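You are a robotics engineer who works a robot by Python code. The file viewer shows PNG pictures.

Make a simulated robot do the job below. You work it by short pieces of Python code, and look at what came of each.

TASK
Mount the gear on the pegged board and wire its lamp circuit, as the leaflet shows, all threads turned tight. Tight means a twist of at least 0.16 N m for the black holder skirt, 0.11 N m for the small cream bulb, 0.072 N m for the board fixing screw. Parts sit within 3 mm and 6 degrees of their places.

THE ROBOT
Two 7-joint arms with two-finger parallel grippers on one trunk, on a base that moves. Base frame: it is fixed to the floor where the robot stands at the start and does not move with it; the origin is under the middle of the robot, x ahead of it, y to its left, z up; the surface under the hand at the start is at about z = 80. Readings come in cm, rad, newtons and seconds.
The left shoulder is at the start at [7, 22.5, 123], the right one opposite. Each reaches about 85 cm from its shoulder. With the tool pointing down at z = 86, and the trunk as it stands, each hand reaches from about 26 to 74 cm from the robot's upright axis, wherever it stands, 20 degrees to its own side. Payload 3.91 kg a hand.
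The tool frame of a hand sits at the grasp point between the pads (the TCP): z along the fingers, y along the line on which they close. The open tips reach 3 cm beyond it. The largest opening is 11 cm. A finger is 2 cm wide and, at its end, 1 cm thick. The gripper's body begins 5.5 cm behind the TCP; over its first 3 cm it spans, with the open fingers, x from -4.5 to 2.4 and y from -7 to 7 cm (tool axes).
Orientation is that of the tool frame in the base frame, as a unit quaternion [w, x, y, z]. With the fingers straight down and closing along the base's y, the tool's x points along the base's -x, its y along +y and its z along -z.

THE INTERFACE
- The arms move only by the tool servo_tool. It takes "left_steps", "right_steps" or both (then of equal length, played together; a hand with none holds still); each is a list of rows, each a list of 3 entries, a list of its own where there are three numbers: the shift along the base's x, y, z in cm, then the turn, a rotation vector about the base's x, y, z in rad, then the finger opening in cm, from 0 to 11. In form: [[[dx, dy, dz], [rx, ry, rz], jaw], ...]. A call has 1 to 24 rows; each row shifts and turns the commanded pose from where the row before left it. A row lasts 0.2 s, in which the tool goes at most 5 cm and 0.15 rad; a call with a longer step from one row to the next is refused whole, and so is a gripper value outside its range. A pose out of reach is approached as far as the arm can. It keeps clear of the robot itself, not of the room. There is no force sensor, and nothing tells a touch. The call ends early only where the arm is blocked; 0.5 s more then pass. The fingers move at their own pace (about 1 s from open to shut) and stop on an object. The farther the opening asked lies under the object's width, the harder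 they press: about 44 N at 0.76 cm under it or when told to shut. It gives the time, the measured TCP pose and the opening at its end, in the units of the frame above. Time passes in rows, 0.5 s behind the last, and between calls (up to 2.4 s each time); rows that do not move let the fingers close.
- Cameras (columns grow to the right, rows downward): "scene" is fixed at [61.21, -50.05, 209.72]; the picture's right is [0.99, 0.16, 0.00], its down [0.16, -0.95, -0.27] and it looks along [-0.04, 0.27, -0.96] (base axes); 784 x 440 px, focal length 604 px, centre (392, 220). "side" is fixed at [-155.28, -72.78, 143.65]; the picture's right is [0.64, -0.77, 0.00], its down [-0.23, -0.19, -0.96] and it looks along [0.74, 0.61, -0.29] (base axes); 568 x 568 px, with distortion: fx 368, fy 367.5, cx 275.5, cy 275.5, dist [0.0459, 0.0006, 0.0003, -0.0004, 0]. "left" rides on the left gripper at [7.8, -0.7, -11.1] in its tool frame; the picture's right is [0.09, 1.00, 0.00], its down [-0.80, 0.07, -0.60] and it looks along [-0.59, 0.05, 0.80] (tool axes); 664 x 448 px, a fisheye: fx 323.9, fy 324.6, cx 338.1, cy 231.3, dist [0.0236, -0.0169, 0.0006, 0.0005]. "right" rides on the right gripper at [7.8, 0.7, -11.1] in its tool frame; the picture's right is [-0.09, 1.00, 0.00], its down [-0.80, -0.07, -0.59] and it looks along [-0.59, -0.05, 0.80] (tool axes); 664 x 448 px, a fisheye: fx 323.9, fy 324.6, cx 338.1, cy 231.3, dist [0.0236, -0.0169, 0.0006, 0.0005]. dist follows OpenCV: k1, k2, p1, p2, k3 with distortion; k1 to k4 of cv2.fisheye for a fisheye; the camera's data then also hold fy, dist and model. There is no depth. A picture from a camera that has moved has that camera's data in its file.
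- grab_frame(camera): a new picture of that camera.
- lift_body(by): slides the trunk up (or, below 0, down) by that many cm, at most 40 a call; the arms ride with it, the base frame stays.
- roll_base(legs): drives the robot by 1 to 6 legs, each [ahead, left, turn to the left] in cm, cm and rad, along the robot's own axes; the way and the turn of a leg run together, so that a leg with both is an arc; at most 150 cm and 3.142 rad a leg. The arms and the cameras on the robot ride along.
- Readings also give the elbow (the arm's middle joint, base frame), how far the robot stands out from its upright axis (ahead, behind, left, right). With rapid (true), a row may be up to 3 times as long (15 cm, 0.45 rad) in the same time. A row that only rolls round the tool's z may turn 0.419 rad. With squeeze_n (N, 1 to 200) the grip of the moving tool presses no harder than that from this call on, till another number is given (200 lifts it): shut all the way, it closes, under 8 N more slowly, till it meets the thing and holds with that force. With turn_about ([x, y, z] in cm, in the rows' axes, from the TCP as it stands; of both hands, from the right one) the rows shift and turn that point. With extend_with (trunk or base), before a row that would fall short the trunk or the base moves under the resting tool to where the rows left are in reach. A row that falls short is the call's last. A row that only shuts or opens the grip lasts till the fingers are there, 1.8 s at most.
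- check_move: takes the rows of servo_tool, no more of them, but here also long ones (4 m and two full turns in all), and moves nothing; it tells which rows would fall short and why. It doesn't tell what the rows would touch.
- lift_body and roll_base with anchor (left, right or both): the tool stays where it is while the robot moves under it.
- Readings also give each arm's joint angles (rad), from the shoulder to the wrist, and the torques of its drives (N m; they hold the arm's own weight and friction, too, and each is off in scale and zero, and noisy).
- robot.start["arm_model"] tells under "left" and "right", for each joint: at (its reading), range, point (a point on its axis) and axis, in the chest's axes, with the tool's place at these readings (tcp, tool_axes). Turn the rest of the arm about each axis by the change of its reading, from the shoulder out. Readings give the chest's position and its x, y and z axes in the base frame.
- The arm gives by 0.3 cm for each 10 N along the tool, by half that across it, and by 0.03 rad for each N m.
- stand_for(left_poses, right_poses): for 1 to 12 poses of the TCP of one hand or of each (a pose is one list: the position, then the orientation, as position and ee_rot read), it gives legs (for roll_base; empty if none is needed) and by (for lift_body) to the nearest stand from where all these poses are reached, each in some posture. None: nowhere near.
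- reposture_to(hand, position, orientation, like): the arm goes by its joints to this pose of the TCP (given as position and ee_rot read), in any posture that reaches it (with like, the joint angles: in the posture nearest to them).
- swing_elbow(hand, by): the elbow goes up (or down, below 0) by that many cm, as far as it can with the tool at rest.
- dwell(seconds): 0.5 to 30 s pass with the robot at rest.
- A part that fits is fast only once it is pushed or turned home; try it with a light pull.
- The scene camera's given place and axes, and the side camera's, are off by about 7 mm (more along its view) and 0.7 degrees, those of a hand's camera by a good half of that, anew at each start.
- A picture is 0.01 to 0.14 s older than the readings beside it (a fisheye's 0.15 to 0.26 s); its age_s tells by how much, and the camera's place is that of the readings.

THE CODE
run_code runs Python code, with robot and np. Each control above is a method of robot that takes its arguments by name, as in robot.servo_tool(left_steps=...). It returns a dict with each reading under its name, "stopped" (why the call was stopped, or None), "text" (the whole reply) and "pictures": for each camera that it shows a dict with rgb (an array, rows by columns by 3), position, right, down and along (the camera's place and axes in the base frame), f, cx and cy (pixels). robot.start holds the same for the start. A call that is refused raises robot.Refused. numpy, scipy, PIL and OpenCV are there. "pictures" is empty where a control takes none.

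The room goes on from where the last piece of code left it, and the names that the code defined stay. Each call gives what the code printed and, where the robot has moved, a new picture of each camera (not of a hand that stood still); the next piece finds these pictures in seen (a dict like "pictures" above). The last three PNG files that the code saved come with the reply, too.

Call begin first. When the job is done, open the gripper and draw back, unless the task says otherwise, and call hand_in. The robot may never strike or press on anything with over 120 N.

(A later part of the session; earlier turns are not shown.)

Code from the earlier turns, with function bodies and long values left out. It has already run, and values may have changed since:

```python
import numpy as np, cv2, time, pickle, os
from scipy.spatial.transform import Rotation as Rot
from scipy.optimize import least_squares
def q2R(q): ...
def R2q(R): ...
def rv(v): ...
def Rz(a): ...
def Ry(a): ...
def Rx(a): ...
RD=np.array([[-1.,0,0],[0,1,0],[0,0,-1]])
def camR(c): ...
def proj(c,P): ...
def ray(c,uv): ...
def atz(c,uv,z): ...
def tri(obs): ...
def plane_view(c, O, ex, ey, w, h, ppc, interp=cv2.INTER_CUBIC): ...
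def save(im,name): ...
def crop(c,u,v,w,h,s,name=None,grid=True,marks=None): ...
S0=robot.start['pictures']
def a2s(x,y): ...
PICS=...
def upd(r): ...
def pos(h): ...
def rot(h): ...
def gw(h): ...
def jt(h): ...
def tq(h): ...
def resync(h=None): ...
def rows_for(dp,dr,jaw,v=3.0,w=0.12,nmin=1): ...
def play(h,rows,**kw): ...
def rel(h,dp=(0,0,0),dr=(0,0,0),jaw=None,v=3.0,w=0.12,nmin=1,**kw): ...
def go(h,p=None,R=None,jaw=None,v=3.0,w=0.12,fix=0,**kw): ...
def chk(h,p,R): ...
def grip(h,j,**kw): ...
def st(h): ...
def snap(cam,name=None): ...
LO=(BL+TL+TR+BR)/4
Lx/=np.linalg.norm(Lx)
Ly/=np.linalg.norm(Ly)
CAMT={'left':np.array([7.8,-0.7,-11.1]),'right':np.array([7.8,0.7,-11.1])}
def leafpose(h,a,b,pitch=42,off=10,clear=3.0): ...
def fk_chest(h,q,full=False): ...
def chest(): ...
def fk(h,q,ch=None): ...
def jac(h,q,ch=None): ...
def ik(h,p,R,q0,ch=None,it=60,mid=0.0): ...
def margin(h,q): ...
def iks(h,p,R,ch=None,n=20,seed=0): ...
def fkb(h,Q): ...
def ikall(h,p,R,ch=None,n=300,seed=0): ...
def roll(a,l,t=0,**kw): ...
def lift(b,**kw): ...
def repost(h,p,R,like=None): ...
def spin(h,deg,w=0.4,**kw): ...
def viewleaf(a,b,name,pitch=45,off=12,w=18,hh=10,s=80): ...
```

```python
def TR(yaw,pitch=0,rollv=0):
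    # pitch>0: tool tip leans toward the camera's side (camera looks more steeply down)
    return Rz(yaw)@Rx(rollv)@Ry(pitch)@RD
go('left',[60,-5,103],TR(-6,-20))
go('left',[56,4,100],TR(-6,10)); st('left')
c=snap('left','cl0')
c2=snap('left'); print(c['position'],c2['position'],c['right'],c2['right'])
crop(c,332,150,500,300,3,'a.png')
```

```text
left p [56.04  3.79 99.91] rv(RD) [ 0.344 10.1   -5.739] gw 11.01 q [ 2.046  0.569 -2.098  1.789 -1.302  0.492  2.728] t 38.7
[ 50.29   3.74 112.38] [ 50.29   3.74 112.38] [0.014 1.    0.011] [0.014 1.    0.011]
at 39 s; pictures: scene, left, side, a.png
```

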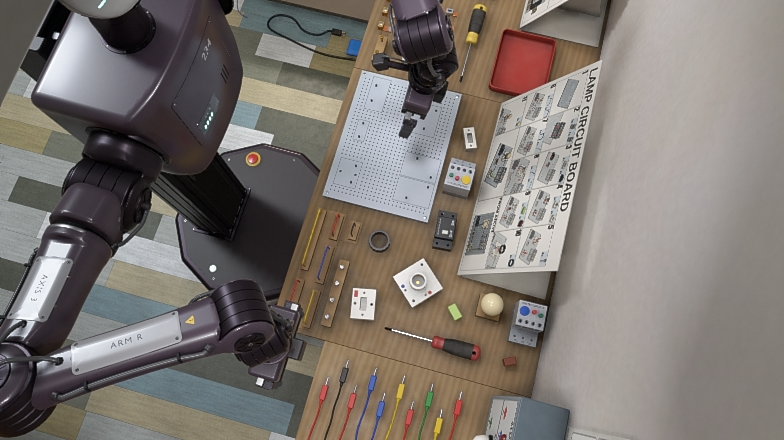

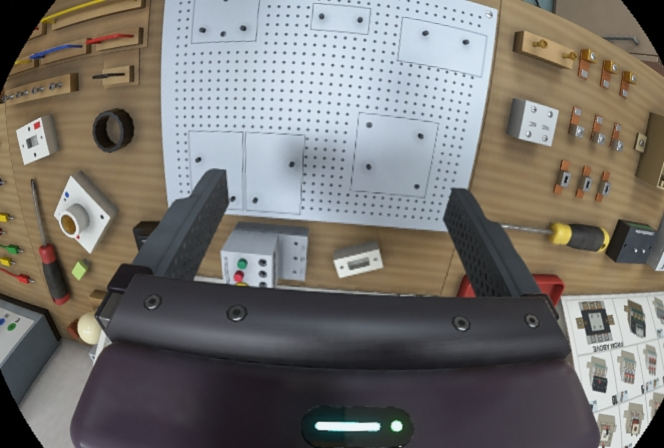

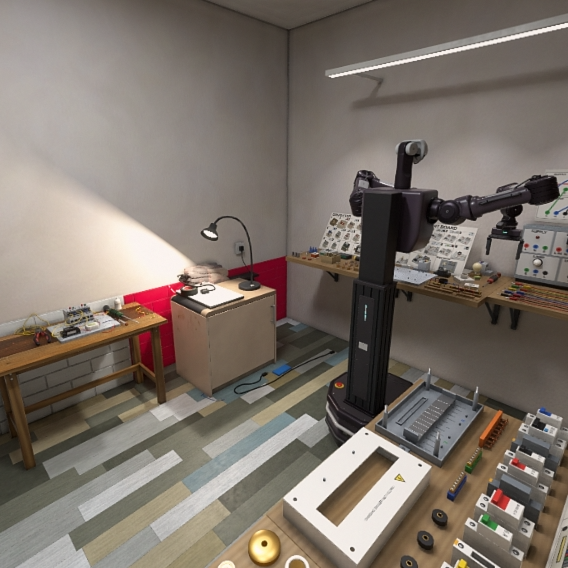

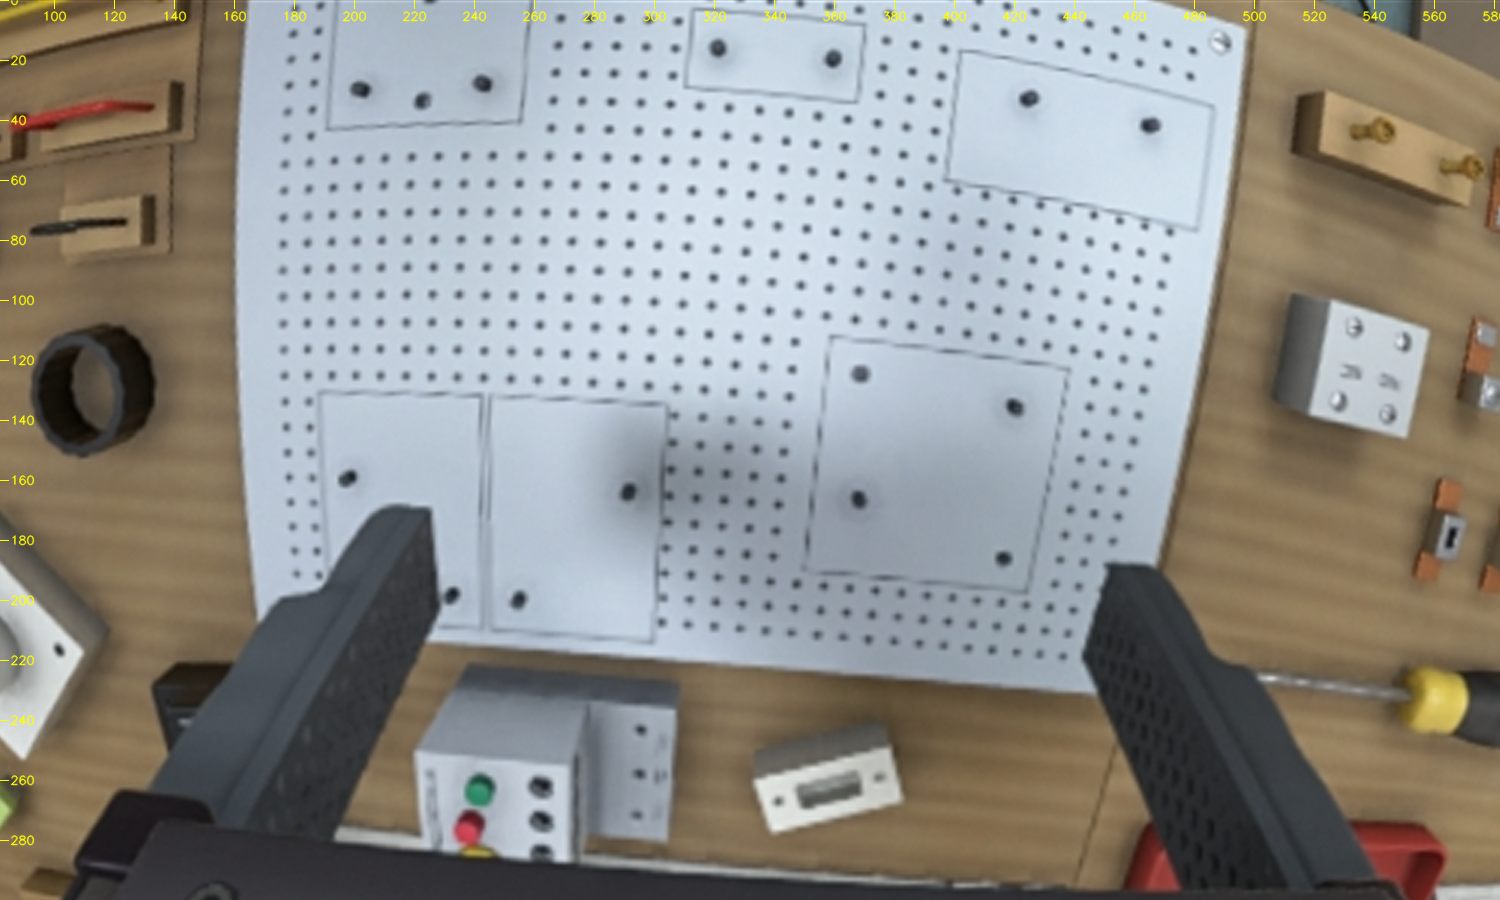

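```python
def goy(h,p,yaw,pitch=0,rollv=0,**kw):
    # go with the yaw unwrapped in parts so that the wrist turns the intended way
    R=TR(yaw,pitch,rollv); return go(h,p,R,**kw)
poses=[([54,5,91],-6,0,0),([52,6,93],-50,8,10),([53,2,92],-96,0,0),([52,4,95],-140,-10,-12),([49,5,92],-186,0,0),([50,8,95],-230,10,0),([52,8,92],-276,0,0),([51,6,95],-186,15,15),([54,3,94],-96,-20,0),([57,5,94],-20,-20,-15),([50,5,89],-6,12,0)]
for i,(p,y,pt,ro) in enumerate(poses):
    t=chk('left',p,TR(y,pt,ro))
    if 'every row' not in t: print(i,t[:200]); continue
    r=goy('left',p,y,pt,ro); c=snap('left','cl%d'%(i+1)); print(i,pos('left'),jt('left'))
ims=[PICS[k]['rgb'][:300] for k in PICS if k.startswith('cl')]
while len(ims)%3: ims.append(ims[0]*0)
save(cv2.resize(np.vstack([np.hstack(ims[i:i+3]) for i in range(0,len(ims),3)]),None,fx=.75,fy=.75,interpolation=cv2.INTER_AREA),'a.png')
```

```text
0 [54.25  5.33 90.99] [ 1.876  0.682 -2.138  1.96  -1.14   0.08   2.808]
1 [51.87  6.03 93.08] [ 1.983  0.506 -2.189  2.039 -1.267  0.094  2.251]
2 [52.91  1.84 91.8 ] [ 1.986  0.527 -2.232  1.991 -1.03   0.152  1.398]
3 [52.01  3.97 95.1 ] [ 2.009  0.522 -2.21   1.854 -1.185  0.508  0.492]
4 [48.95  5.19 92.14] [ 1.991  0.686 -2.22   2.166 -1.084  0.07  -0.178]
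5 [50.    7.72 94.96] [ 2.039  0.986 -2.173  2.281 -1.1   -0.023 -1.098]
6 [51.93  8.01 91.86] [ 1.955  0.787 -2.194  2.079 -1.141  0.075 -1.906]
7 [51.    6.19 94.94] [ 1.878  1.145 -2.039  2.327 -1.004 -0.176 -0.414]
8 [54.13  2.97 94.16] [ 1.677  0.96  -1.852  2.002 -1.065  0.147  1.058]
9 [56.81  4.98 93.86] [ 1.503  1.107 -1.707  2.096 -0.979 -0.175  2.299]
10 [49.97  5.02 88.92] [ 1.651  0.698 -1.929  1.906 -1.332  0.147  2.768]
at 63 s; pictures: scene, left, side, a.png
```

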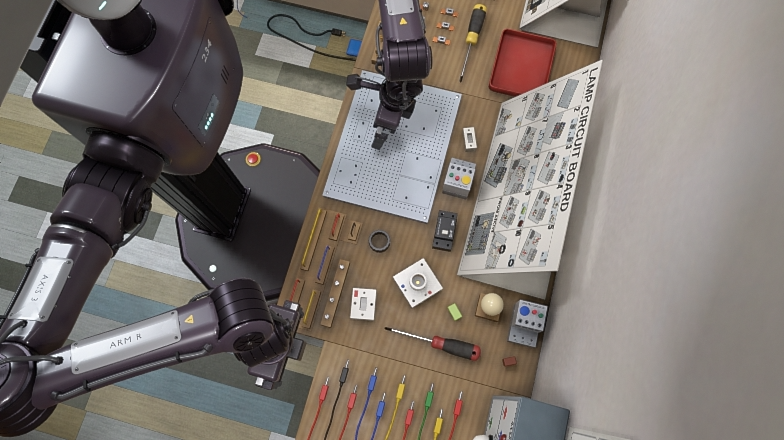

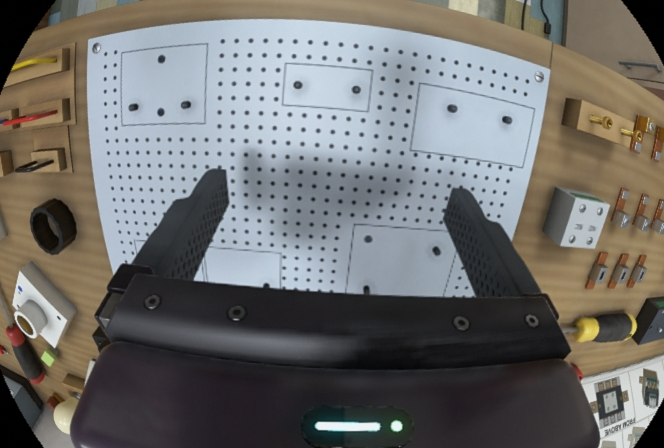

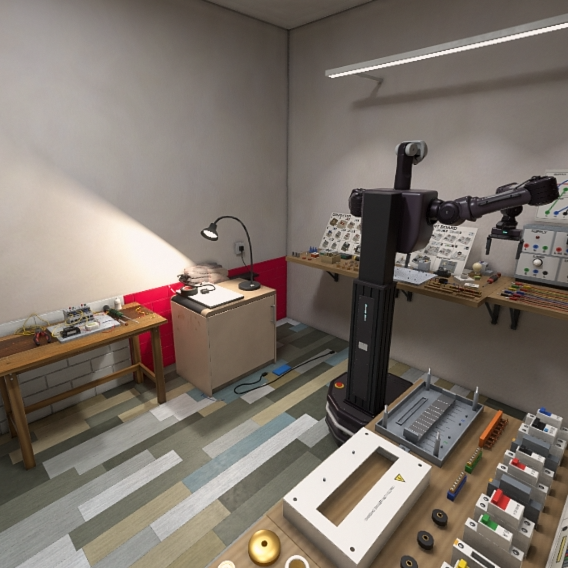

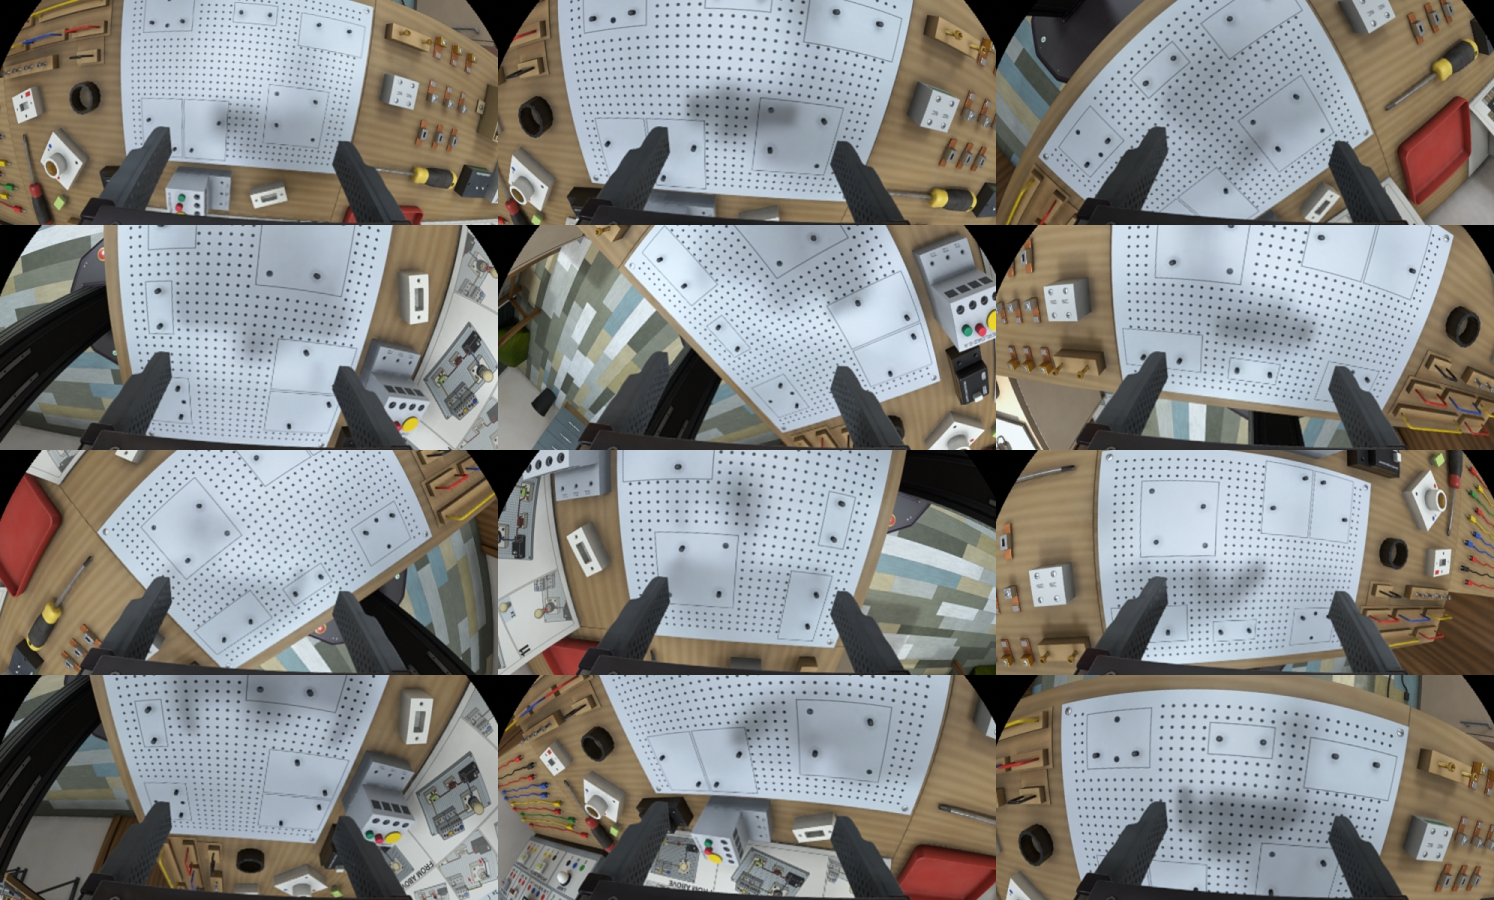

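```python
def topview(c,x,y,z,w,h,ppc,yaw=-6):
    ex=Rz(yaw)@np.array([0,-1,0.]); ey=Rz(yaw)@np.array([-1,0,0.])
    return plane_view(c,[x,y,z],ex,ey,w,h,ppc)
ims=[topview(PICS[k],53,4,81.2,36,28,21) for k in ('cl0','cl11','cl8','cl3')]
save(np.vstack([np.hstack(ims[:2]),np.hstack(ims[2:])]),'a.png')
```

```text
at 63 s; pictures: a.png
```

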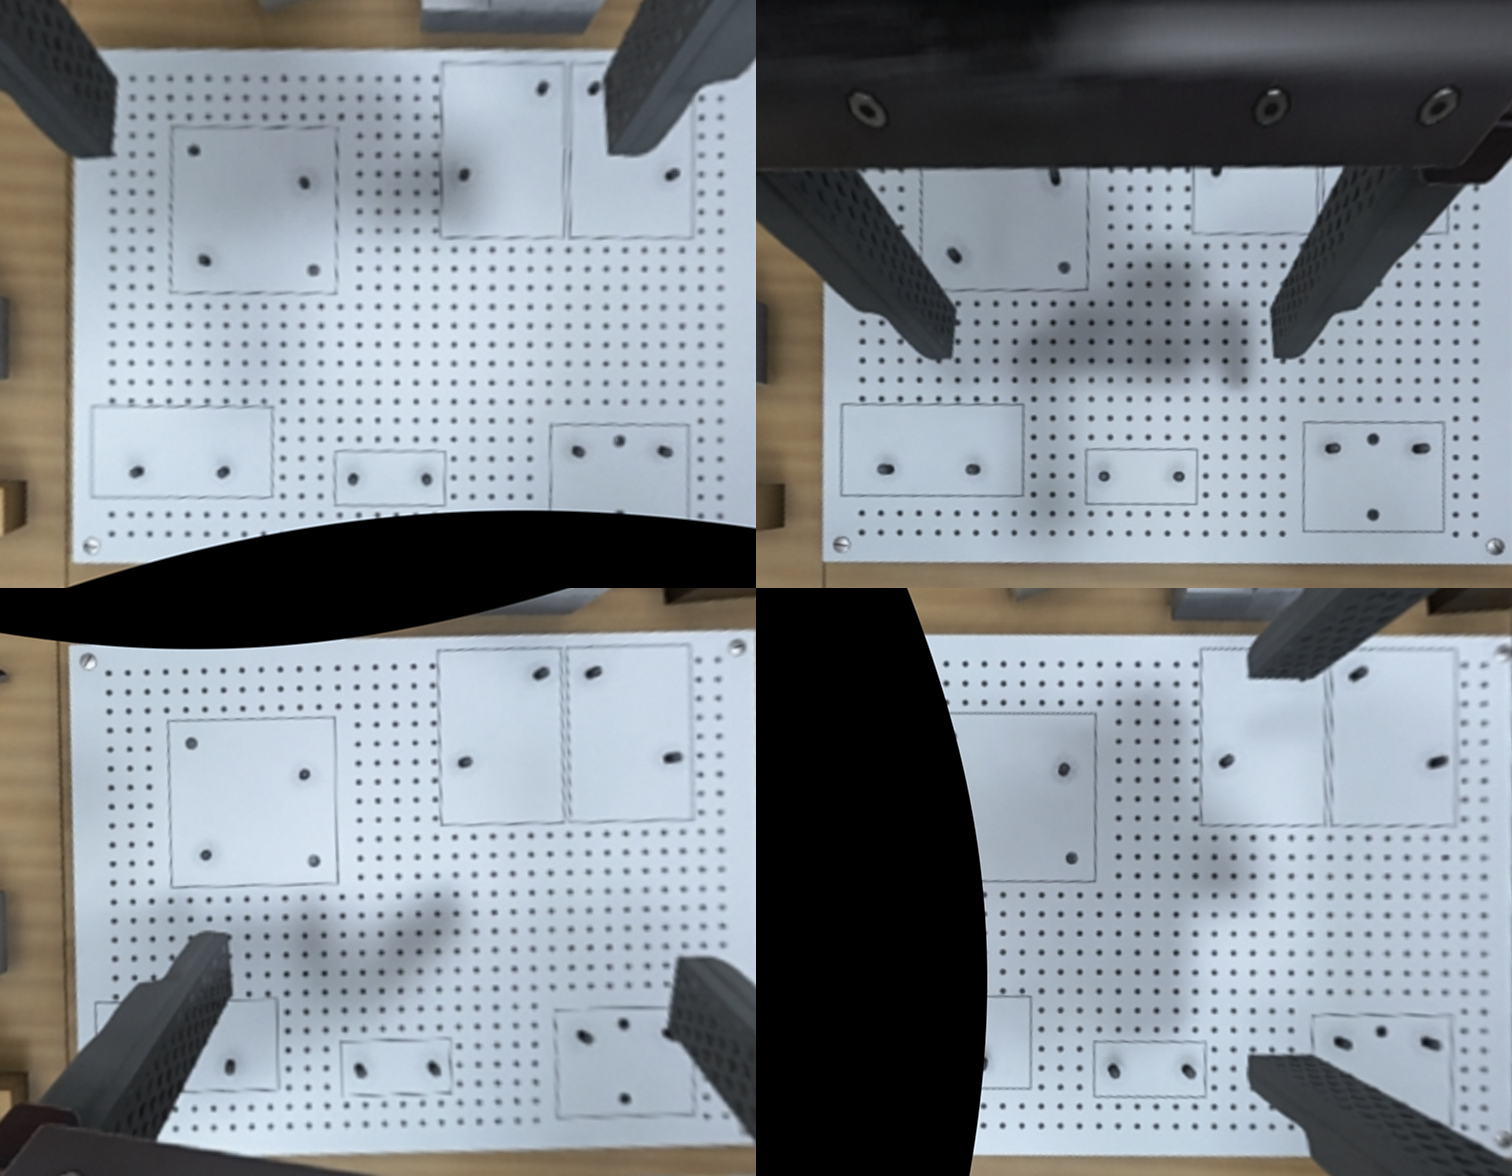

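```python
lib = r'''
from scipy import ndimage as ndi
from scipy.spatial import cKDTree
def blobs(c,s1=1.1,s2=3.0,thr=0.07):
    g=c['rgb'].astype(np.float32).mean(2)
    bg=cv2.GaussianBlur(cv2.morphologyEx(g,cv2.MORPH_CLOSE,np.ones((9,9))),(0,0),2)
    a=cv2.GaussianBlur(g,(0,0),s1); d=(bg-a)/np.maximum(bg,1)
    mx=(d==ndi.maximum_filter(d,5))&(d>0.15)&(bg>70)
    out=[]; H,W=g.shape; yy,xx=np.mgrid[-4:5,-4:5]; D=(bg-g)/np.maximum(bg,1)
    for y,x in zip(*np.nonzero(mx)):
        if y<5 or x<5 or y>H-6 or x>W-6: continue
        p=D[y-4:y+5,x-4:x+5]; cx=cy=0
        for k in range(6):
            w=np.maximum(p-0.25*p[3:6,3:6].max(),0)*np.exp(-((xx-cx)**2+(yy-cy)**2)/(2*2.0**2)); s=w.sum()+1e-9
            cx=(w*xx).sum()/s; cy=(w*yy).sum()/s
        sxx=(w*(xx-cx)**2).sum()/s; syy=(w*(yy-cy)**2).sum()/s; sxy=(w*(xx-cx)*(yy-cy)).sum()/s
        ev=np.linalg.eigvalsh([[sxx,sxy],[sxy,syy]])
        if ev[1]<2.2 and ev[0]>0.25*ev[1] and abs(cx)<1.2 and abs(cy)<1.2: out.append((x+cx,y+cy))
    return np.array(out)
RECT=[(0.67,8.5,3.7,11.7),(3.2,11.6,-13.2,-1.2),(-9.1,-4.76,6.8,15.5),(-9.5,-6.9,-1.4,3.9),(-10.9,-5.6,-13,-6.4)]
G=np.array([(0.9*i,0.9*j,0) for i in range(-12,13) for j in range(-16,17)])
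GRID=np.array([g for g in G if not any(r[0]-.1<g[0]<r[1]+.1 and r[2]-.1<g[1]<r[3]+.1 for r in RECT)])
GT=cKDTree(GRID[:,:2])
def withpose(c,p,R):
    d=dict(c); d['position']=np.array(p); d['right'],d['down'],d['along']=R[:,0],R[:,1],R[:,2]; return d
def pnp(c,P,uv):
    p0=np.array(c['position'],float); R0=camR(c)
    f=lambda x:(proj(withpose(c,p0+x[:3],R0@rv(x[3:])),P)-uv).ravel()
    s=least_squares(f,np.zeros(6),loss='soft_l1',f_scale=0.3); x=s.x
    return withpose(c,p0+x[:3],R0@rv(x[3:])),np.linalg.norm(s.fun.reshape(-1,2),axis=1)
def B2W(P): return BO+np.asarray(P,float)@BR_.T
def W2B(P): return (np.asarray(P,float)-BO)@BR_
def match(c,search=1.0,uv=None):
    uv=blobs(c) if uv is None else uv
    d=ray(c,uv); uv=uv[d[:,2]<-0.3]
    Pb=W2B(atz(c,uv,BO[2])); k=(np.abs(Pb[:,0])<13)&(np.abs(Pb[:,1])<17); uv=uv[k]; Pb=Pb[k]
    if len(uv)<12: return None
    best=(-1,)
    m=Pb[:,:2].mean(0)
    for sc_ in ((0.98,0.99,1,1.01,1.02) if search>0.5 else (1,)):
      for an in ((-1,-.5,0,.5,1) if search>0.5 else (0,)):
        Q=(Pb[:,:2]-m)@Rz(an)[:2,:2].T*sc_+m
        ph=np.angle(np.exp(2j*np.pi*Q/0.9).mean(0))*0.9/(2*np.pi)
        for dx in (-0.9,0,0.9):
          for dy in (-0.9,0,0.9):
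            sh=np.array([dx,dy])-ph
            if np.abs(sh).max()>search: continue
            dd,ii=GT.query(Q+sh); s=np.exp(-(dd/0.2)**2).sum()
            if s>best[0]: best=(s,dd,ii)
    if best[0]<0: return None
    _,dd,ii=best; k=dd<0.25; cc=c
    for it in range(3):
        if k.sum()<10: return None
        cc,e=pnp(cc,B2W(GRID[ii[k]]),uv[k])
        dd,ii=GT.query(W2B(atz(cc,uv,BO[2]))[:,:2]); k=dd<(0.15 if it<1 else 0.07)
    cc,e=pnp(cc,B2W(GRID[ii[k]]),uv[k])
    return dict(cam=cc,idx=ii[k],uv=uv[k],err=e,n=len(uv))
'''
open('lib6.py','w').write(lib); exec(lib)
BO=np.array([52.24,2.26,81.2]); BR_=Rz(-6)
MT={}
for k in [k for k in PICS if k.startswith('cl')]:
    c=PICS[k]; m=match(c); MT[k]=m
    print(k,m['n'],len(m['idx']),np.sqrt((m['err']**2).mean()).round(3),camR(c).T@(m['cam']['position']-c['position']),np.degrees(Rot.from_matrix(camR(c).T@camR(m['cam'])).as_rotvec()))
```

```text
cl0 476 453 0.14 [-0.087 -0.12   0.09 ] [-0.15   0.163 -0.07 ]
cl1 416 413 0.168 [-0.083 -0.293  0.151] [-0.158  0.292  0.015]
cl2 381 20 0.537 [0.124 0.518 0.58 ] [ 0.402 -0.815  0.139]
cl3 397 394 0.157 [-0.025 -0.256  0.272] [ 0.004  0.196 -0.062]
cl4 393 385 0.165 [ 0.018 -0.207  0.253] [-0.151  0.255  0.102]
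cl5 409 14 0.57 [-0.343 -0.139  0.181] [0.721 0.414 0.079]
cl6 455 449 0.142 [-0.268 -0.652  0.134] [-0.643  1.524 -1.718]
cl7 325 323 0.154 [-0.28  -0.251  0.025] [ 0.015  0.642 -0.277]
cl8 470 457 0.154 [-0.044 -0.356  0.048] [-0.63  -0.339  1.086]
cl9 358 348 0.159 [-0.043 -0.341  0.119] [-0.353  0.391  0.109]
cl10 287 285 0.164 [-0.037 -0.336  0.048] [-0.008 -0.235  0.712]
cl11 353 351 0.155 [-0.371 -0.194  0.19 ] [-0.095  0.362 -0.004]
at 63 s; pictures: none, as the robot has not moved
```

```python
for k in [k for k in PICS if k.startswith('cl')]:
    c=PICS[k]; print(k,c['tR'].T@(c['position']-c['tp']),(c['tR'].T@camR(c)).ravel(),c['age_s'])
def dwell(s=0.5): return upd(robot.dwell(seconds=s))
def show_m(c):
    m=match(c); print(len(m['idx']),np.sqrt((m['err']**2).mean()).round(3),c['position'],m['cam']['position'],camR(c).T@(m['cam']['position']-c['position']),np.degrees(Rot.from_matrix(camR(c).T@camR(m['cam'])).as_rotvec()))
show_m(snap('left')); dwell(1); st('left'); show_m(snap('left'))
go('left',[52,4,95],TR(-96,0)); go('left',[51,6,95],TR(-186,15,15)); st('left'); show_m(snap('left'))
for i in range(3):
    dwell(0.5); st('left'); show_m(snap('left'))
```

```text
cl0 [  7.814  -0.66  -11.272] [ 0.087 -0.801 -0.592  0.996  0.071  0.051  0.002 -0.594  0.804] 0.23
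cl1 [  7.819  -0.813 -11.165] [ 0.088 -0.801 -0.593  0.996  0.072  0.05   0.002 -0.595  0.804] 0.254
cl2 [  7.76   -0.722 -11.178] [ 0.088 -0.8   -0.593  0.996  0.07   0.055 -0.002 -0.596  0.803] 0.226
cl3 [  7.758  -0.631 -11.398] [ 0.088 -0.8   -0.593  0.996  0.069  0.054 -0.002 -0.595  0.803] 0.233
cl4 [  7.982  -0.608 -11.29 ] [ 0.088 -0.799 -0.595  0.996  0.069  0.054 -0.002 -0.597  0.802] 0.24
cl5 [  7.981  -0.548 -11.193] [ 0.088 -0.802 -0.591  0.996  0.071  0.052  0.001 -0.593  0.805] 0.246
cl6 [  7.876  -0.79  -11.135] [ 0.087 -0.802 -0.591  0.996  0.07   0.051  0.    -0.593  0.805] 0.236
cl7 [  7.884  -0.853 -11.129] [ 0.088 -0.801 -0.593  0.996  0.069  0.055 -0.003 -0.595  0.803] 0.243
cl8 [  8.041  -0.642 -11.114] [ 0.087 -0.801 -0.593  0.996  0.068  0.055 -0.004 -0.595  0.803] 0.254
cl9 [  7.769  -0.653 -11.007] [ 0.086 -0.801 -0.592  0.996  0.07   0.051  0.    -0.594  0.804] 0.233
cl10 [  7.616  -0.728 -10.988] [ 0.089 -0.8   -0.594  0.996  0.071  0.053 -0.    -0.596  0.803] 0.226
cl11 [  7.822  -0.693 -11.275] [ 0.088 -0.8   -0.593  0.996  0.07   0.054 -0.002 -0.595  0.803] 0.249
351 0.155 [ 44.56   4.91 101.55] [ 44.457   4.546 101.29 ] [-0.371 -0.194  0.19 ] [-0.095  0.362 -0.004]
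left p [50.    4.97 88.92] rv(RD) [ 0.459 11.708 -5.854] gw 11.01 q [ 1.651  0.698 -1.929  1.904 -1.332  0.147  2.766] t 64.0
352 0.172 [ 44.59   4.88 101.54] [ 44.406   4.662 101.227] [-0.227 -0.294  0.205] [-0.074  0.227  0.03 ]
left p [50.95  6.13 94.87] rv(RD) [-21.481  23.946 172.905] gw 11.01 q [ 1.932  1.121 -2.124  2.327 -0.955 -0.178 -0.41 ] t 70.7
460 0.161 [ 56.13   9.36 107.18] [ 56.364   9.451 106.937] [-0.159 -0.294  0.1  ] [-0.21   0.499 -0.706]
left p [50.95  6.15 94.9 ] rv(RD) [-21.488  23.954 173.14 ] gw 11.01 q [ 1.934  1.121 -2.122  2.327 -0.958 -0.176 -0.407] t 71.2
462 0.152 [ 56.16   9.38 107.2 ] [ 56.344   9.436 106.992] [-0.114 -0.24   0.097] [-0.11   0.322  0.13 ]
left p [50.95  6.14 94.9 ] rv(RD) [-21.488  23.954 173.14 ] gw 11.01 q [ 1.934  1.121 -2.122  2.327 -0.958 -0.176 -0.407] t 71.7
462 0.153 [ 56.16   9.37 107.21] [ 56.351   9.452 106.998] [-0.14  -0.245  0.091] [-0.1    0.342  0.099]
left p [50.95  6.14 94.9 ] rv(RD) [-21.488  23.954 173.14 ] gw 11.01 q [ 1.934  1.121 -2.122  2.327 -0.958 -0.176 -0.407] t 72.2
462 0.152 [ 56.15   9.37 107.21] [ 56.348   9.449 106.997] [-0.138 -0.253  0.09 ] [-0.094  0.339  0.095]
at 72 s; pictures: scene, left, side
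```

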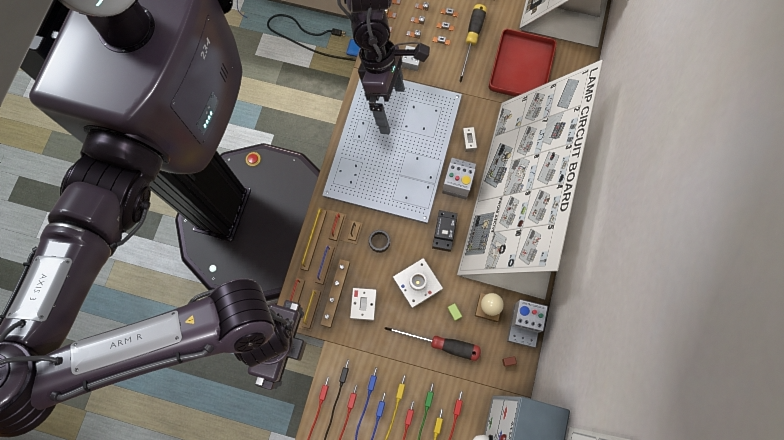

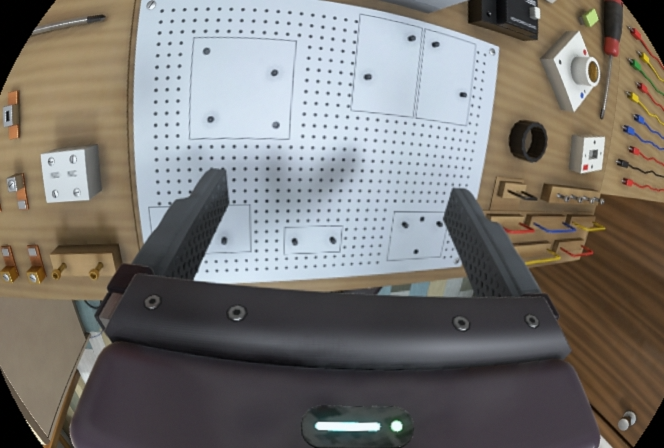

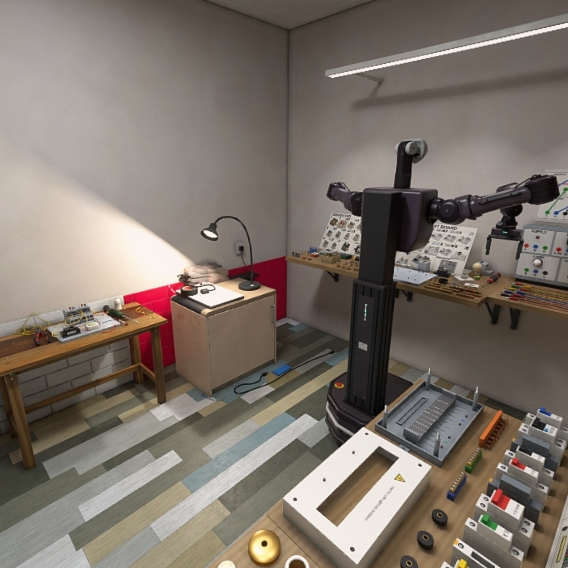

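```python
def shot(h,name=None,s=0.8):
    dwell(s); return snap(h,name)
for k in [k for k in PICS if k.startswith('cl')]: del PICS[k]
poses=[([51,6,95],-186,15,15),([50,8,95],-230,10,0),([52,8,92],-276,0,0),([49,5,90],-186,0,0),([52,4,95],-140,-10,-12),([53,2,90],-96,0,0),([54,3,94],-96,-20,0),([52,6,93],-50,8,10),([57,5,94],-20,-20,-15),([54,5,89],-6,0,0),([50,5,89],-6,12,0),([52,-5,90],-6,0,0),([56,12,98],-30,0,0)]
for i,(p,y,pt,ro) in enumerate(poses):
    t=chk('left',p,TR(y,pt,ro))
    if 'every row' not in t: print(i,t[:200]); continue
    r=goy('left',p,y,pt,ro); c=shot('left','cl%d'%i); print(i,c['tR'].T@(c['position']-c['tp']),end=' '); show_m(c)
```

```text
0 [  7.958  -0.69  -11.163] 458 0.149 [ 56.38   9.41 107.19] [ 56.555   9.304 107.042] [ 0.058 -0.229  0.089] [-0.131  0.145  0.118]
1 [  7.919  -0.697 -11.367] 443 0.144 [ 54.13   3.75 107.6 ] [ 54.31    3.659 107.232] [-0.069 -0.335  0.243] [-0.188  0.252  0.054]
2 [  8.009  -0.775 -11.17 ] 319 0.158 [ 51.93   0.08 103.28] [ 52.143  -0.065 103.015] [-0.214 -0.272  0.128] [-0.167  0.323  0.102]
3 [  7.775  -0.545 -11.226] 410 0.146 [ 57.08   4.67 101.12] [ 57.386   4.737 100.711] [-0.075 -0.488  0.148] [-0.329  0.192  0.054]
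4 [  7.857  -0.722 -11.179] 385 0.162 [ 60.09   9.18 104.7 ] [ 60.195   9.36  104.485] [-0.005 -0.299  0.013] [-0.219  0.212  0.003]
5 [  7.916  -0.715 -11.018] 340 0.153 [ 53.07   9.82 101.09] [ 53.105   9.842 100.809] [ 0.035 -0.185  0.212] [-0.147  0.27  -0.002]
6 [  7.791  -0.687 -11.277] 347 0.166 [ 54.38  14.4  101.72] [ 54.359  14.414 101.372] [-0.014 -0.298  0.181] [-0.177  0.399  0.066]
7 [  7.823  -0.736 -11.285] 378 0.159 [ 45.8    8.72 104.96] [ 45.669   8.743 104.65 ] [-0.131 -0.238  0.2  ] [-0.133  0.283 -0.016]
8 [  7.71   -0.846 -11.218] 274 0.165 [ 46.9   10.03 102.04] [ 46.935   9.832 101.695] [-0.078 -0.266  0.287] [-0.184  0.174  0.057]
9 [  7.727  -0.757 -11.186] 408 0.172 [ 46.32   5.11 100.07] [46.223  4.91  99.8  ] [-0.201 -0.237  0.161] [-0.148  0.267  0.019]
10 [  7.623  -0.762 -11.161] 345 0.161 [ 44.79   4.82 101.64] [ 44.506   4.571 101.439] [-0.257 -0.335  0.065] [-0.057  0.287  0.038]
11 [  7.792  -0.684 -11.175] 430 0.175 [ 44.38  -5.09 101.2 ] [ 44.266  -5.417 100.842] [-0.33  -0.3    0.222] [-0.127  0.237  0.028]
12 [  7.752  -0.645 -11.12 ] 456 0.133 [ 49.01  15.25 109.21] [ 48.958  15.214 109.112] [-0.055 -0.084  0.06 ] [-0.084  0.334  0.008]
at 106 s; pictures: scene, left, side
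```

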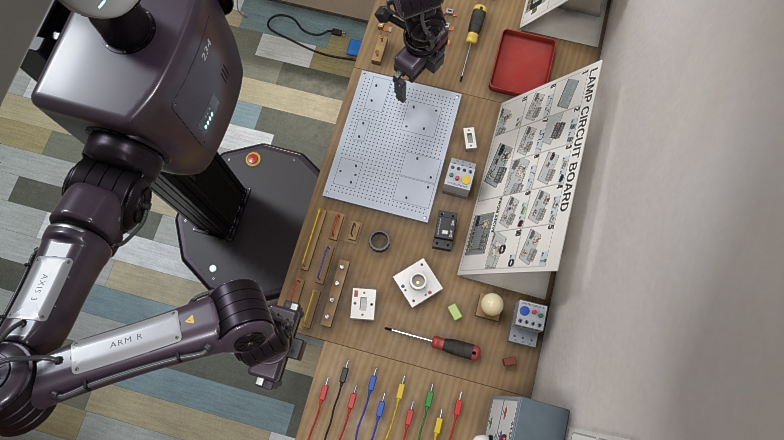

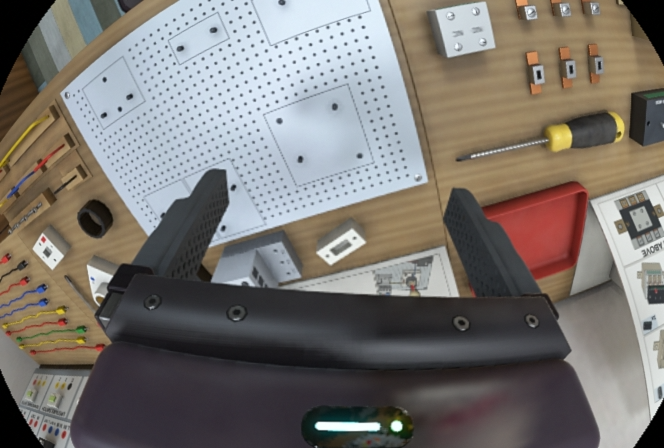

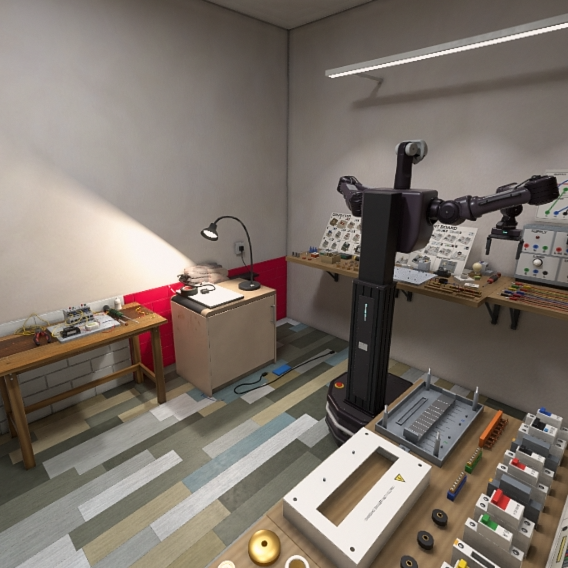

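```python
keys=[k for k in PICS if k.startswith('cl')]
MT={k:match(PICS[k]) for k in keys}
def camB(m): return W2B(m['cam']['position']),BR_.T@camR(m['cam'])
for k in keys: MT[k]['pb'],MT[k]['Rb']=camB(MT[k])
CR0={}
for h,sg in (('left',1),('right',-1)):
    c=S0[h]; M=np.array([[0.0878*sg,0.9961,0],[-0.8009,0.0706*sg,-0.5945],[-0.5922,0.0522*sg,0.804]]).T; u,s,vt=np.linalg.svd(M); CR0[h]=u@vt
def fit(mode,keys,h='left'):
    def res(x):
        out=[]
        for k in keys:
            c=PICS[k]; m=MT[k]
            if mode=='cam': p,R=c['position'],camR(c)
            else: p,R=c['tp']+c['tR']@CAMT[h],c['tR']@CR0[h]
            p=p+R@x[:3]; R=R@rv(x[3:6])
            Rb=rv(x[9:12])@BR_; pm=BO+x[6:9]+Rb@(m['pb']*(1+x[12])); Rm=Rb@m['Rb']
            out.append(np.r_[pm-p,Rot.from_matrix(Rm@R.T).as_rotvec()*20])
        return np.ravel(out)
    s=least_squares(res,np.zeros(13)); r=s.fun.reshape(-1,6); r[:,3:]*=57.3/20
    print(mode,s.x[:3],np.degrees(s.x[3:6]),s.x[6:9],np.degrees(s.x[9:12]),s.x[12]); print(r); print(r.std(0)); return s.x
fit('cam',keys); fit('tcp',keys);
```

```text
cam [-0.083 -0.265  0.269] [-0.173  0.157  0.182] [-0.062  0.111  0.266] [-0.029 -0.045 -0.176] -0.015821660207038412
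[[-0.092 -0.087  0.069  0.007 -0.071 -0.113]
 [-0.068  0.033 -0.153 -0.036 -0.014 -0.019]
 [ 0.045  0.067  0.03  -0.034  0.039 -0.013]
 [ 0.1    0.051 -0.076  0.024  0.109 -0.053]
 [ 0.038  0.054  0.035  0.027  0.024 -0.005]
 [ 0.051 -0.034  0.045 -0.002 -0.026  0.038]
 [-0.002  0.012 -0.039 -0.029 -0.081  0.089]
 [-0.006  0.004 -0.051 -0.024 -0.056  0.061]
 [ 0.044  0.016 -0.079 -0.115 -0.008 -0.092]
 [-0.017 -0.02   0.069 -0.039 -0.019  0.02 ]
 [-0.099 -0.066  0.092  0.032  0.067  0.01 ]
 [-0.033  0.021 -0.032 -0.055  0.001 -0.005]
 [ 0.039 -0.053  0.09   0.044  0.019  0.069]]
[0.058 0.047 0.074 0.042 0.052 0.058]
tcp [-0.1   -0.272  0.222] [-0.206  0.207  0.193] [-0.114  0.159  0.209] [-0.021 -0.032 -0.132] -0.016346381318044972
[[-0.034 -0.067  0.065  0.008  0.016  0.007]
 [-0.105  0.029  0.022 -0.03  -0.073 -0.084]
 [ 0.037 -0.068 -0.002  0.099  0.051 -0.052]
 [-0.027 -0.069 -0.051  0.057  0.013 -0.074]
 [ 0.012  0.116  0.005 -0.08  -0.12   0.089]
 [ 0.01   0.091 -0.137 -0.046  0.007  0.122]
 [-0.028  0.06   0.045  0.022  0.054 -0.044]
 [-0.066 -0.01   0.027 -0.015 -0.16   0.018]
 [ 0.042 -0.061  0.006 -0.007 -0.034  0.04 ]
 [ 0.035 -0.029  0.058 -0.11   0.132 -0.071]
 [ 0.06  -0.092  0.01   0.071  0.124  0.072]
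 [-0.028  0.096 -0.056 -0.042 -0.034 -0.08 ]
 [ 0.092  0.005  0.008 -0.046  0.036  0.021]]
[0.052 0.069 0.052 0.058 0.082 0.067]
at 106 s; pictures: none, as the robot has not moved
```

```python
go('left',[50,26,108],TR(-40,0))
go('right',[45,-36,104],TR(-6))
roll(0,14,0)
st('right'); st('left')
for p,y,pt,ro in [([52,-2,92],-6,0,0),([52,2,92],84,0,0),([50,2,92],174,0,0),([52,4,92],264,0,0)]:
    print(ikall('right',p,TR(y,pt,ro))[:3], chk('right',p,TR(y,pt,ro))[:200])
```

```text
base [11.09, 7.36, -0.112] stopped None
right p [ 46.43 -22.   103.9 ] rv(RD) [-0.229  0.115 -5.959] gw 11.0 q [-0.518  2.265  0.592  2.243 -1.147  0.422  2.704] t 111.0
left p [ 53.03  37.06 105.35] rv(RD) [ -0.233   0.117 -37.704] gw 11.01 q [ 2.684  1.19  -2.545  2.128 -1.475  0.346  1.792] t 111.0
[(array([ 1.92 ,  0.289, -2.136,  1.875, -1.034,  0.188,  3.106]), 0.43, array([ 42.532, -25.395, 132.315]))] right hand would fall short: row 1 (row 1: joint 1, 2, 7 at its end (1 is at the shoulder); short by 8.4 cm and 0.0 rad; another posture of the arm reaches the last pose; with extend_with the robot lo
[(array([ 1.911,  0.168, -2.111,  1.813, -1.026,  0.217,  1.607]), 0.44, array([ 43.587, -21.857, 132.322])), (array([ 2.294, -0.177, -2.556,  1.882, -0.352,  0.421,  1.941]), 0.01, array([ 39.303, -11.621, 141.452]))] right hand would fall short: row 1 (row 1: joint 1, 2 at its end (1 is at the shoulder); short by 11.9 cm and 0.663 rad; another posture of the arm reaches the last pose; with extend_with the robot lo
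[(array([ 1.917,  0.182, -2.102,  1.886, -1.027,  0.187,  0.086]), 0.44, array([ 43.433, -22.276, 132.489])), (array([ 2.32 , -0.175, -2.539,  1.95 , -0.346,  0.383,  0.404]), 0.03, array([ 38.808, -11.58 , 142.072]))] right hand would fall short: row 1 (row 1: joint 1, 2 at its end (1 is at the shoulder); short by 11.3 cm and 1.309 rad; another posture of the arm reaches the last pose; with extend_with the robot lo
[(array([ 1.92 ,  0.1  , -2.114,  1.778, -1.006,  0.242, -1.496]), 0.45, array([ 43.878, -19.843, 132.621])), (array([ 2.294, -0.227, -2.536,  1.848, -0.34 ,  0.442, -1.156]), 0.03, array([ 39.189, -10.102, 141.215]))] right hand would fall short: row 1 (row 1: joint 5, 7 at its end (1 is at the shoulder); short by 24.5 cm and 1.326 rad; another posture of the arm reaches the last pose; with extend_with the robot lo
at 111 s; pictures: scene, right, left, side
```

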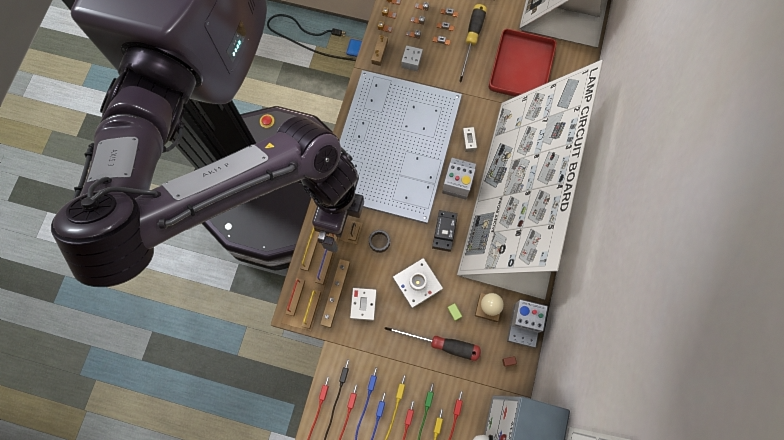

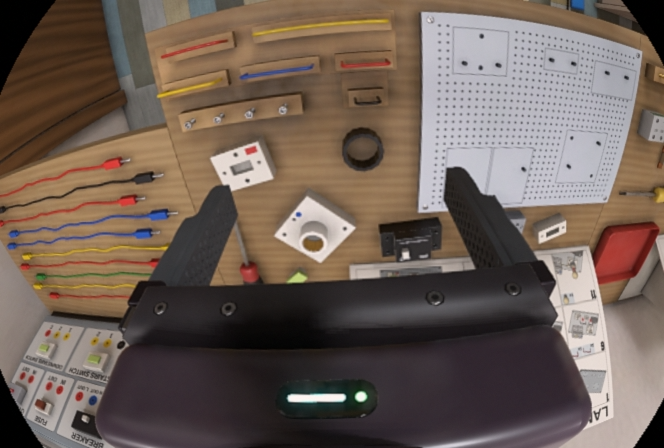

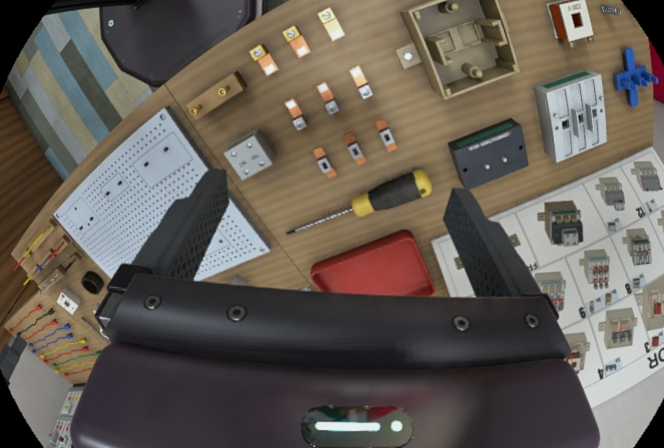

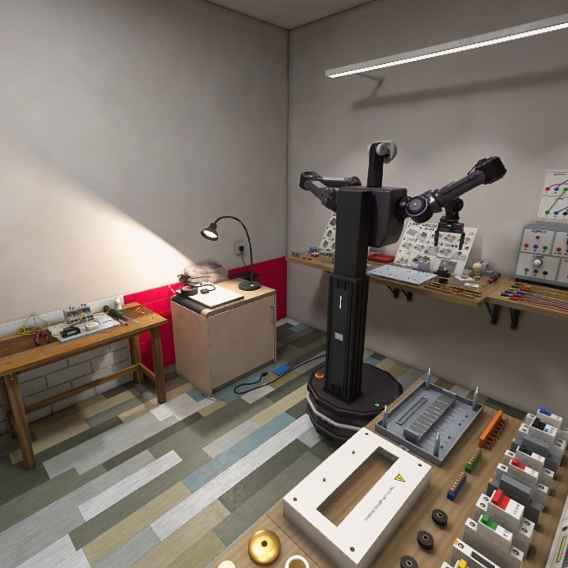

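```python
lib = r'''
def go(h,p=None,R=None,jaw=None,v=3.0,w=0.12,**kw):
    p=pos(h) if p is None else np.array(p,float); R=rot(h) if R is None else R
    r=rel(h,p-pos(h),Rot.from_matrix(R@rot(h).T).as_rotvec(),jaw,v,w,**kw)
    e=np.linalg.norm(p-pos(h)); a=np.degrees(np.linalg.norm(Rot.from_matrix(R@rot(h).T).as_rotvec()))
    if e>0.7 or a>2:
        print('SHORT',h,round(e,2),round(a,1),jt(h)); resync(h)
    return r
'''
exec(lib)
s=ikall('right',[48,-20,103],TR(40)); print(s)
s0=[o for o in s if o[0][0]>1][0]
r=repost('right',[48,-20,103],TR(40),like=s0[0]); st('right')
```

```text
[(array([-0.686,  2.289,  0.733,  2.181, -1.172,  0.381,  1.929]), 0.28, array([ 27.446, -38.551, 138.495])), (array([ 2.35 ,  0.914, -2.273,  2.169, -1.276,  0.343,  1.904]), 0.19, array([ 27.827, -39.715, 136.176]))]
right p [ 48.03 -20.07 102.92] rv(RD) [ 0.234  0.    39.878] gw 11.0 q [ 2.321  0.93  -2.227  2.18  -1.307  0.333  1.913] t 117.3
at 117 s; pictures: scene, right, side
```

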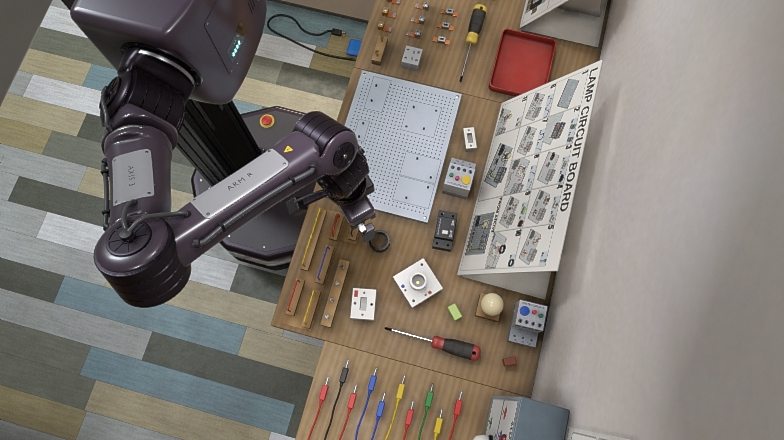

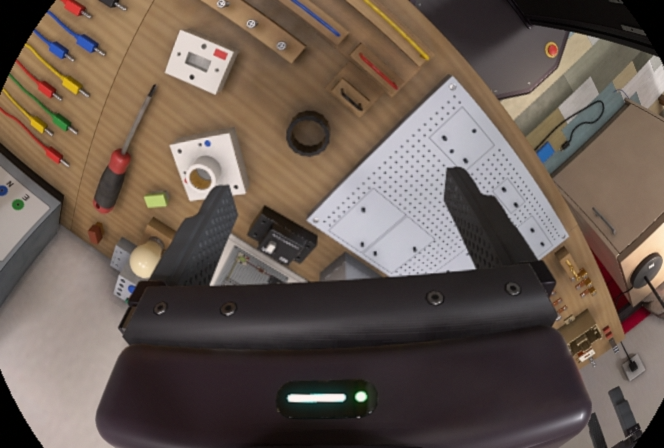

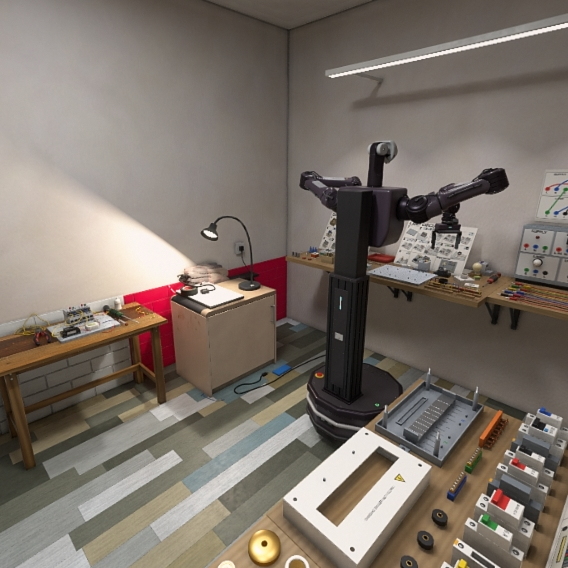

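```python
poses=[([53,-6,98],30,0,0),([54,-3,90],10,0,0),([51,2,93],45,10,10),([52,2,89],84,0,0),([52,6,95],84,-20,0),([50,0,95],130,10,-12),([50,2,89],174,0,0),([48,3,95],174,-15,12),([52,4,94],220,12,0),([52,4,91],264,0,0),([52,0,98],264,-15,-10),([52,8,90],174,0,0),([55,-4,90],120,0,0),([56,2,95],30,-18,0)]
for i,(p,y,pt,ro) in enumerate(poses):
    t=chk('right',p,TR(y,pt,ro))
    if 'every row' not in t: print(i,t[:200]); continue
    r=goy('right',p,y,pt,ro); c=shot('right','cr%d'%i); print(i,jt('right')[6],end=' '); show_m(c)
```

```text
0 2.384 421 0.141 [ 46.    -9.39 109.12] [ 45.639  -9.849 109.79 ] [-0.265 -0.024 -0.847] [-0.529  0.051 -0.058]
1 2.73 415 0.17 [ 46.26  -3.7  100.97] [ 45.919  -3.911 101.553] [-0.179  0.056 -0.682] [-0.533 -0.013 -0.063]
2 2.171 406 0.168 [ 47.82  -3.06 105.17] [ 47.629  -3.487 105.877] [-0.092 -0.063 -0.84 ] [-0.467  0.091 -0.078]
3 1.655 288 0.151 [50.46 -5.76 99.97] [ 50.545  -6.447 100.382] [-0.214 -0.28  -0.724] [-0.488  0.163  0.021]
4 1.628 293 0.139 [ 50.09  -5.17 102.66] [ 50.089  -5.797 102.996] [-0.106 -0.059 -0.701] [-0.524  0.1    0.022]
5 1.1 434 0.153 [ 51.39  -6.58 106.49] [ 51.625  -7.17  107.088] [ 0.009 -0.262 -0.832] [-0.439  0.094 -0.06 ]
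6 0.182 417 0.16 [ 57.53   0.47 100.02] [ 58.12    0.18  100.479] [ 0.171 -0.236 -0.746] [-0.424  0.053 -0.053]
7 0.134 367 0.149 [ 58.77   2.96 103.57] [ 59.362   2.675 104.004] [ 0.264 -0.111 -0.733] [-0.558  0.076 -0.172]
8 -0.541 401 0.157 [ 56.62   6.94 106.57] [ 57.094   7.099 107.198] [ 0.13  -0.174 -0.773] [-0.492  0.009 -0.081]
9 -1.349 349 0.155 [ 53.3   11.7  102.03] [ 53.663  12.041 102.578] [ 0.289  0.003 -0.682] [-0.513  0.074 -0.051]
10 -1.538 308 0.138 [ 55.5    9.99 106.27] [ 55.788  10.474 106.71 ] [ 0.122  0.039 -0.703] [-0.506  0.217 -0.056]
11 0.073 417 0.157 [ 59.77   6.69 101.2 ] [ 60.371   6.6   101.615] [-0.025 -0.24  -0.696] [-0.515  0.06  -0.083]
12 0.735 287 0.15 [ 58.06 -11.36 101.18] [ 58.497 -12.011 101.639] [-0.119 -0.349 -0.831] [-0.509  0.1   -0.126]
13 2.379 282 0.189 [ 46.35  -2.75 103.05] [ 46.003  -3.162 103.548] [-0.215  0.123 -0.691] [-0.534  0.113 -0.065]
at 157 s; pictures: scene, right, side
```

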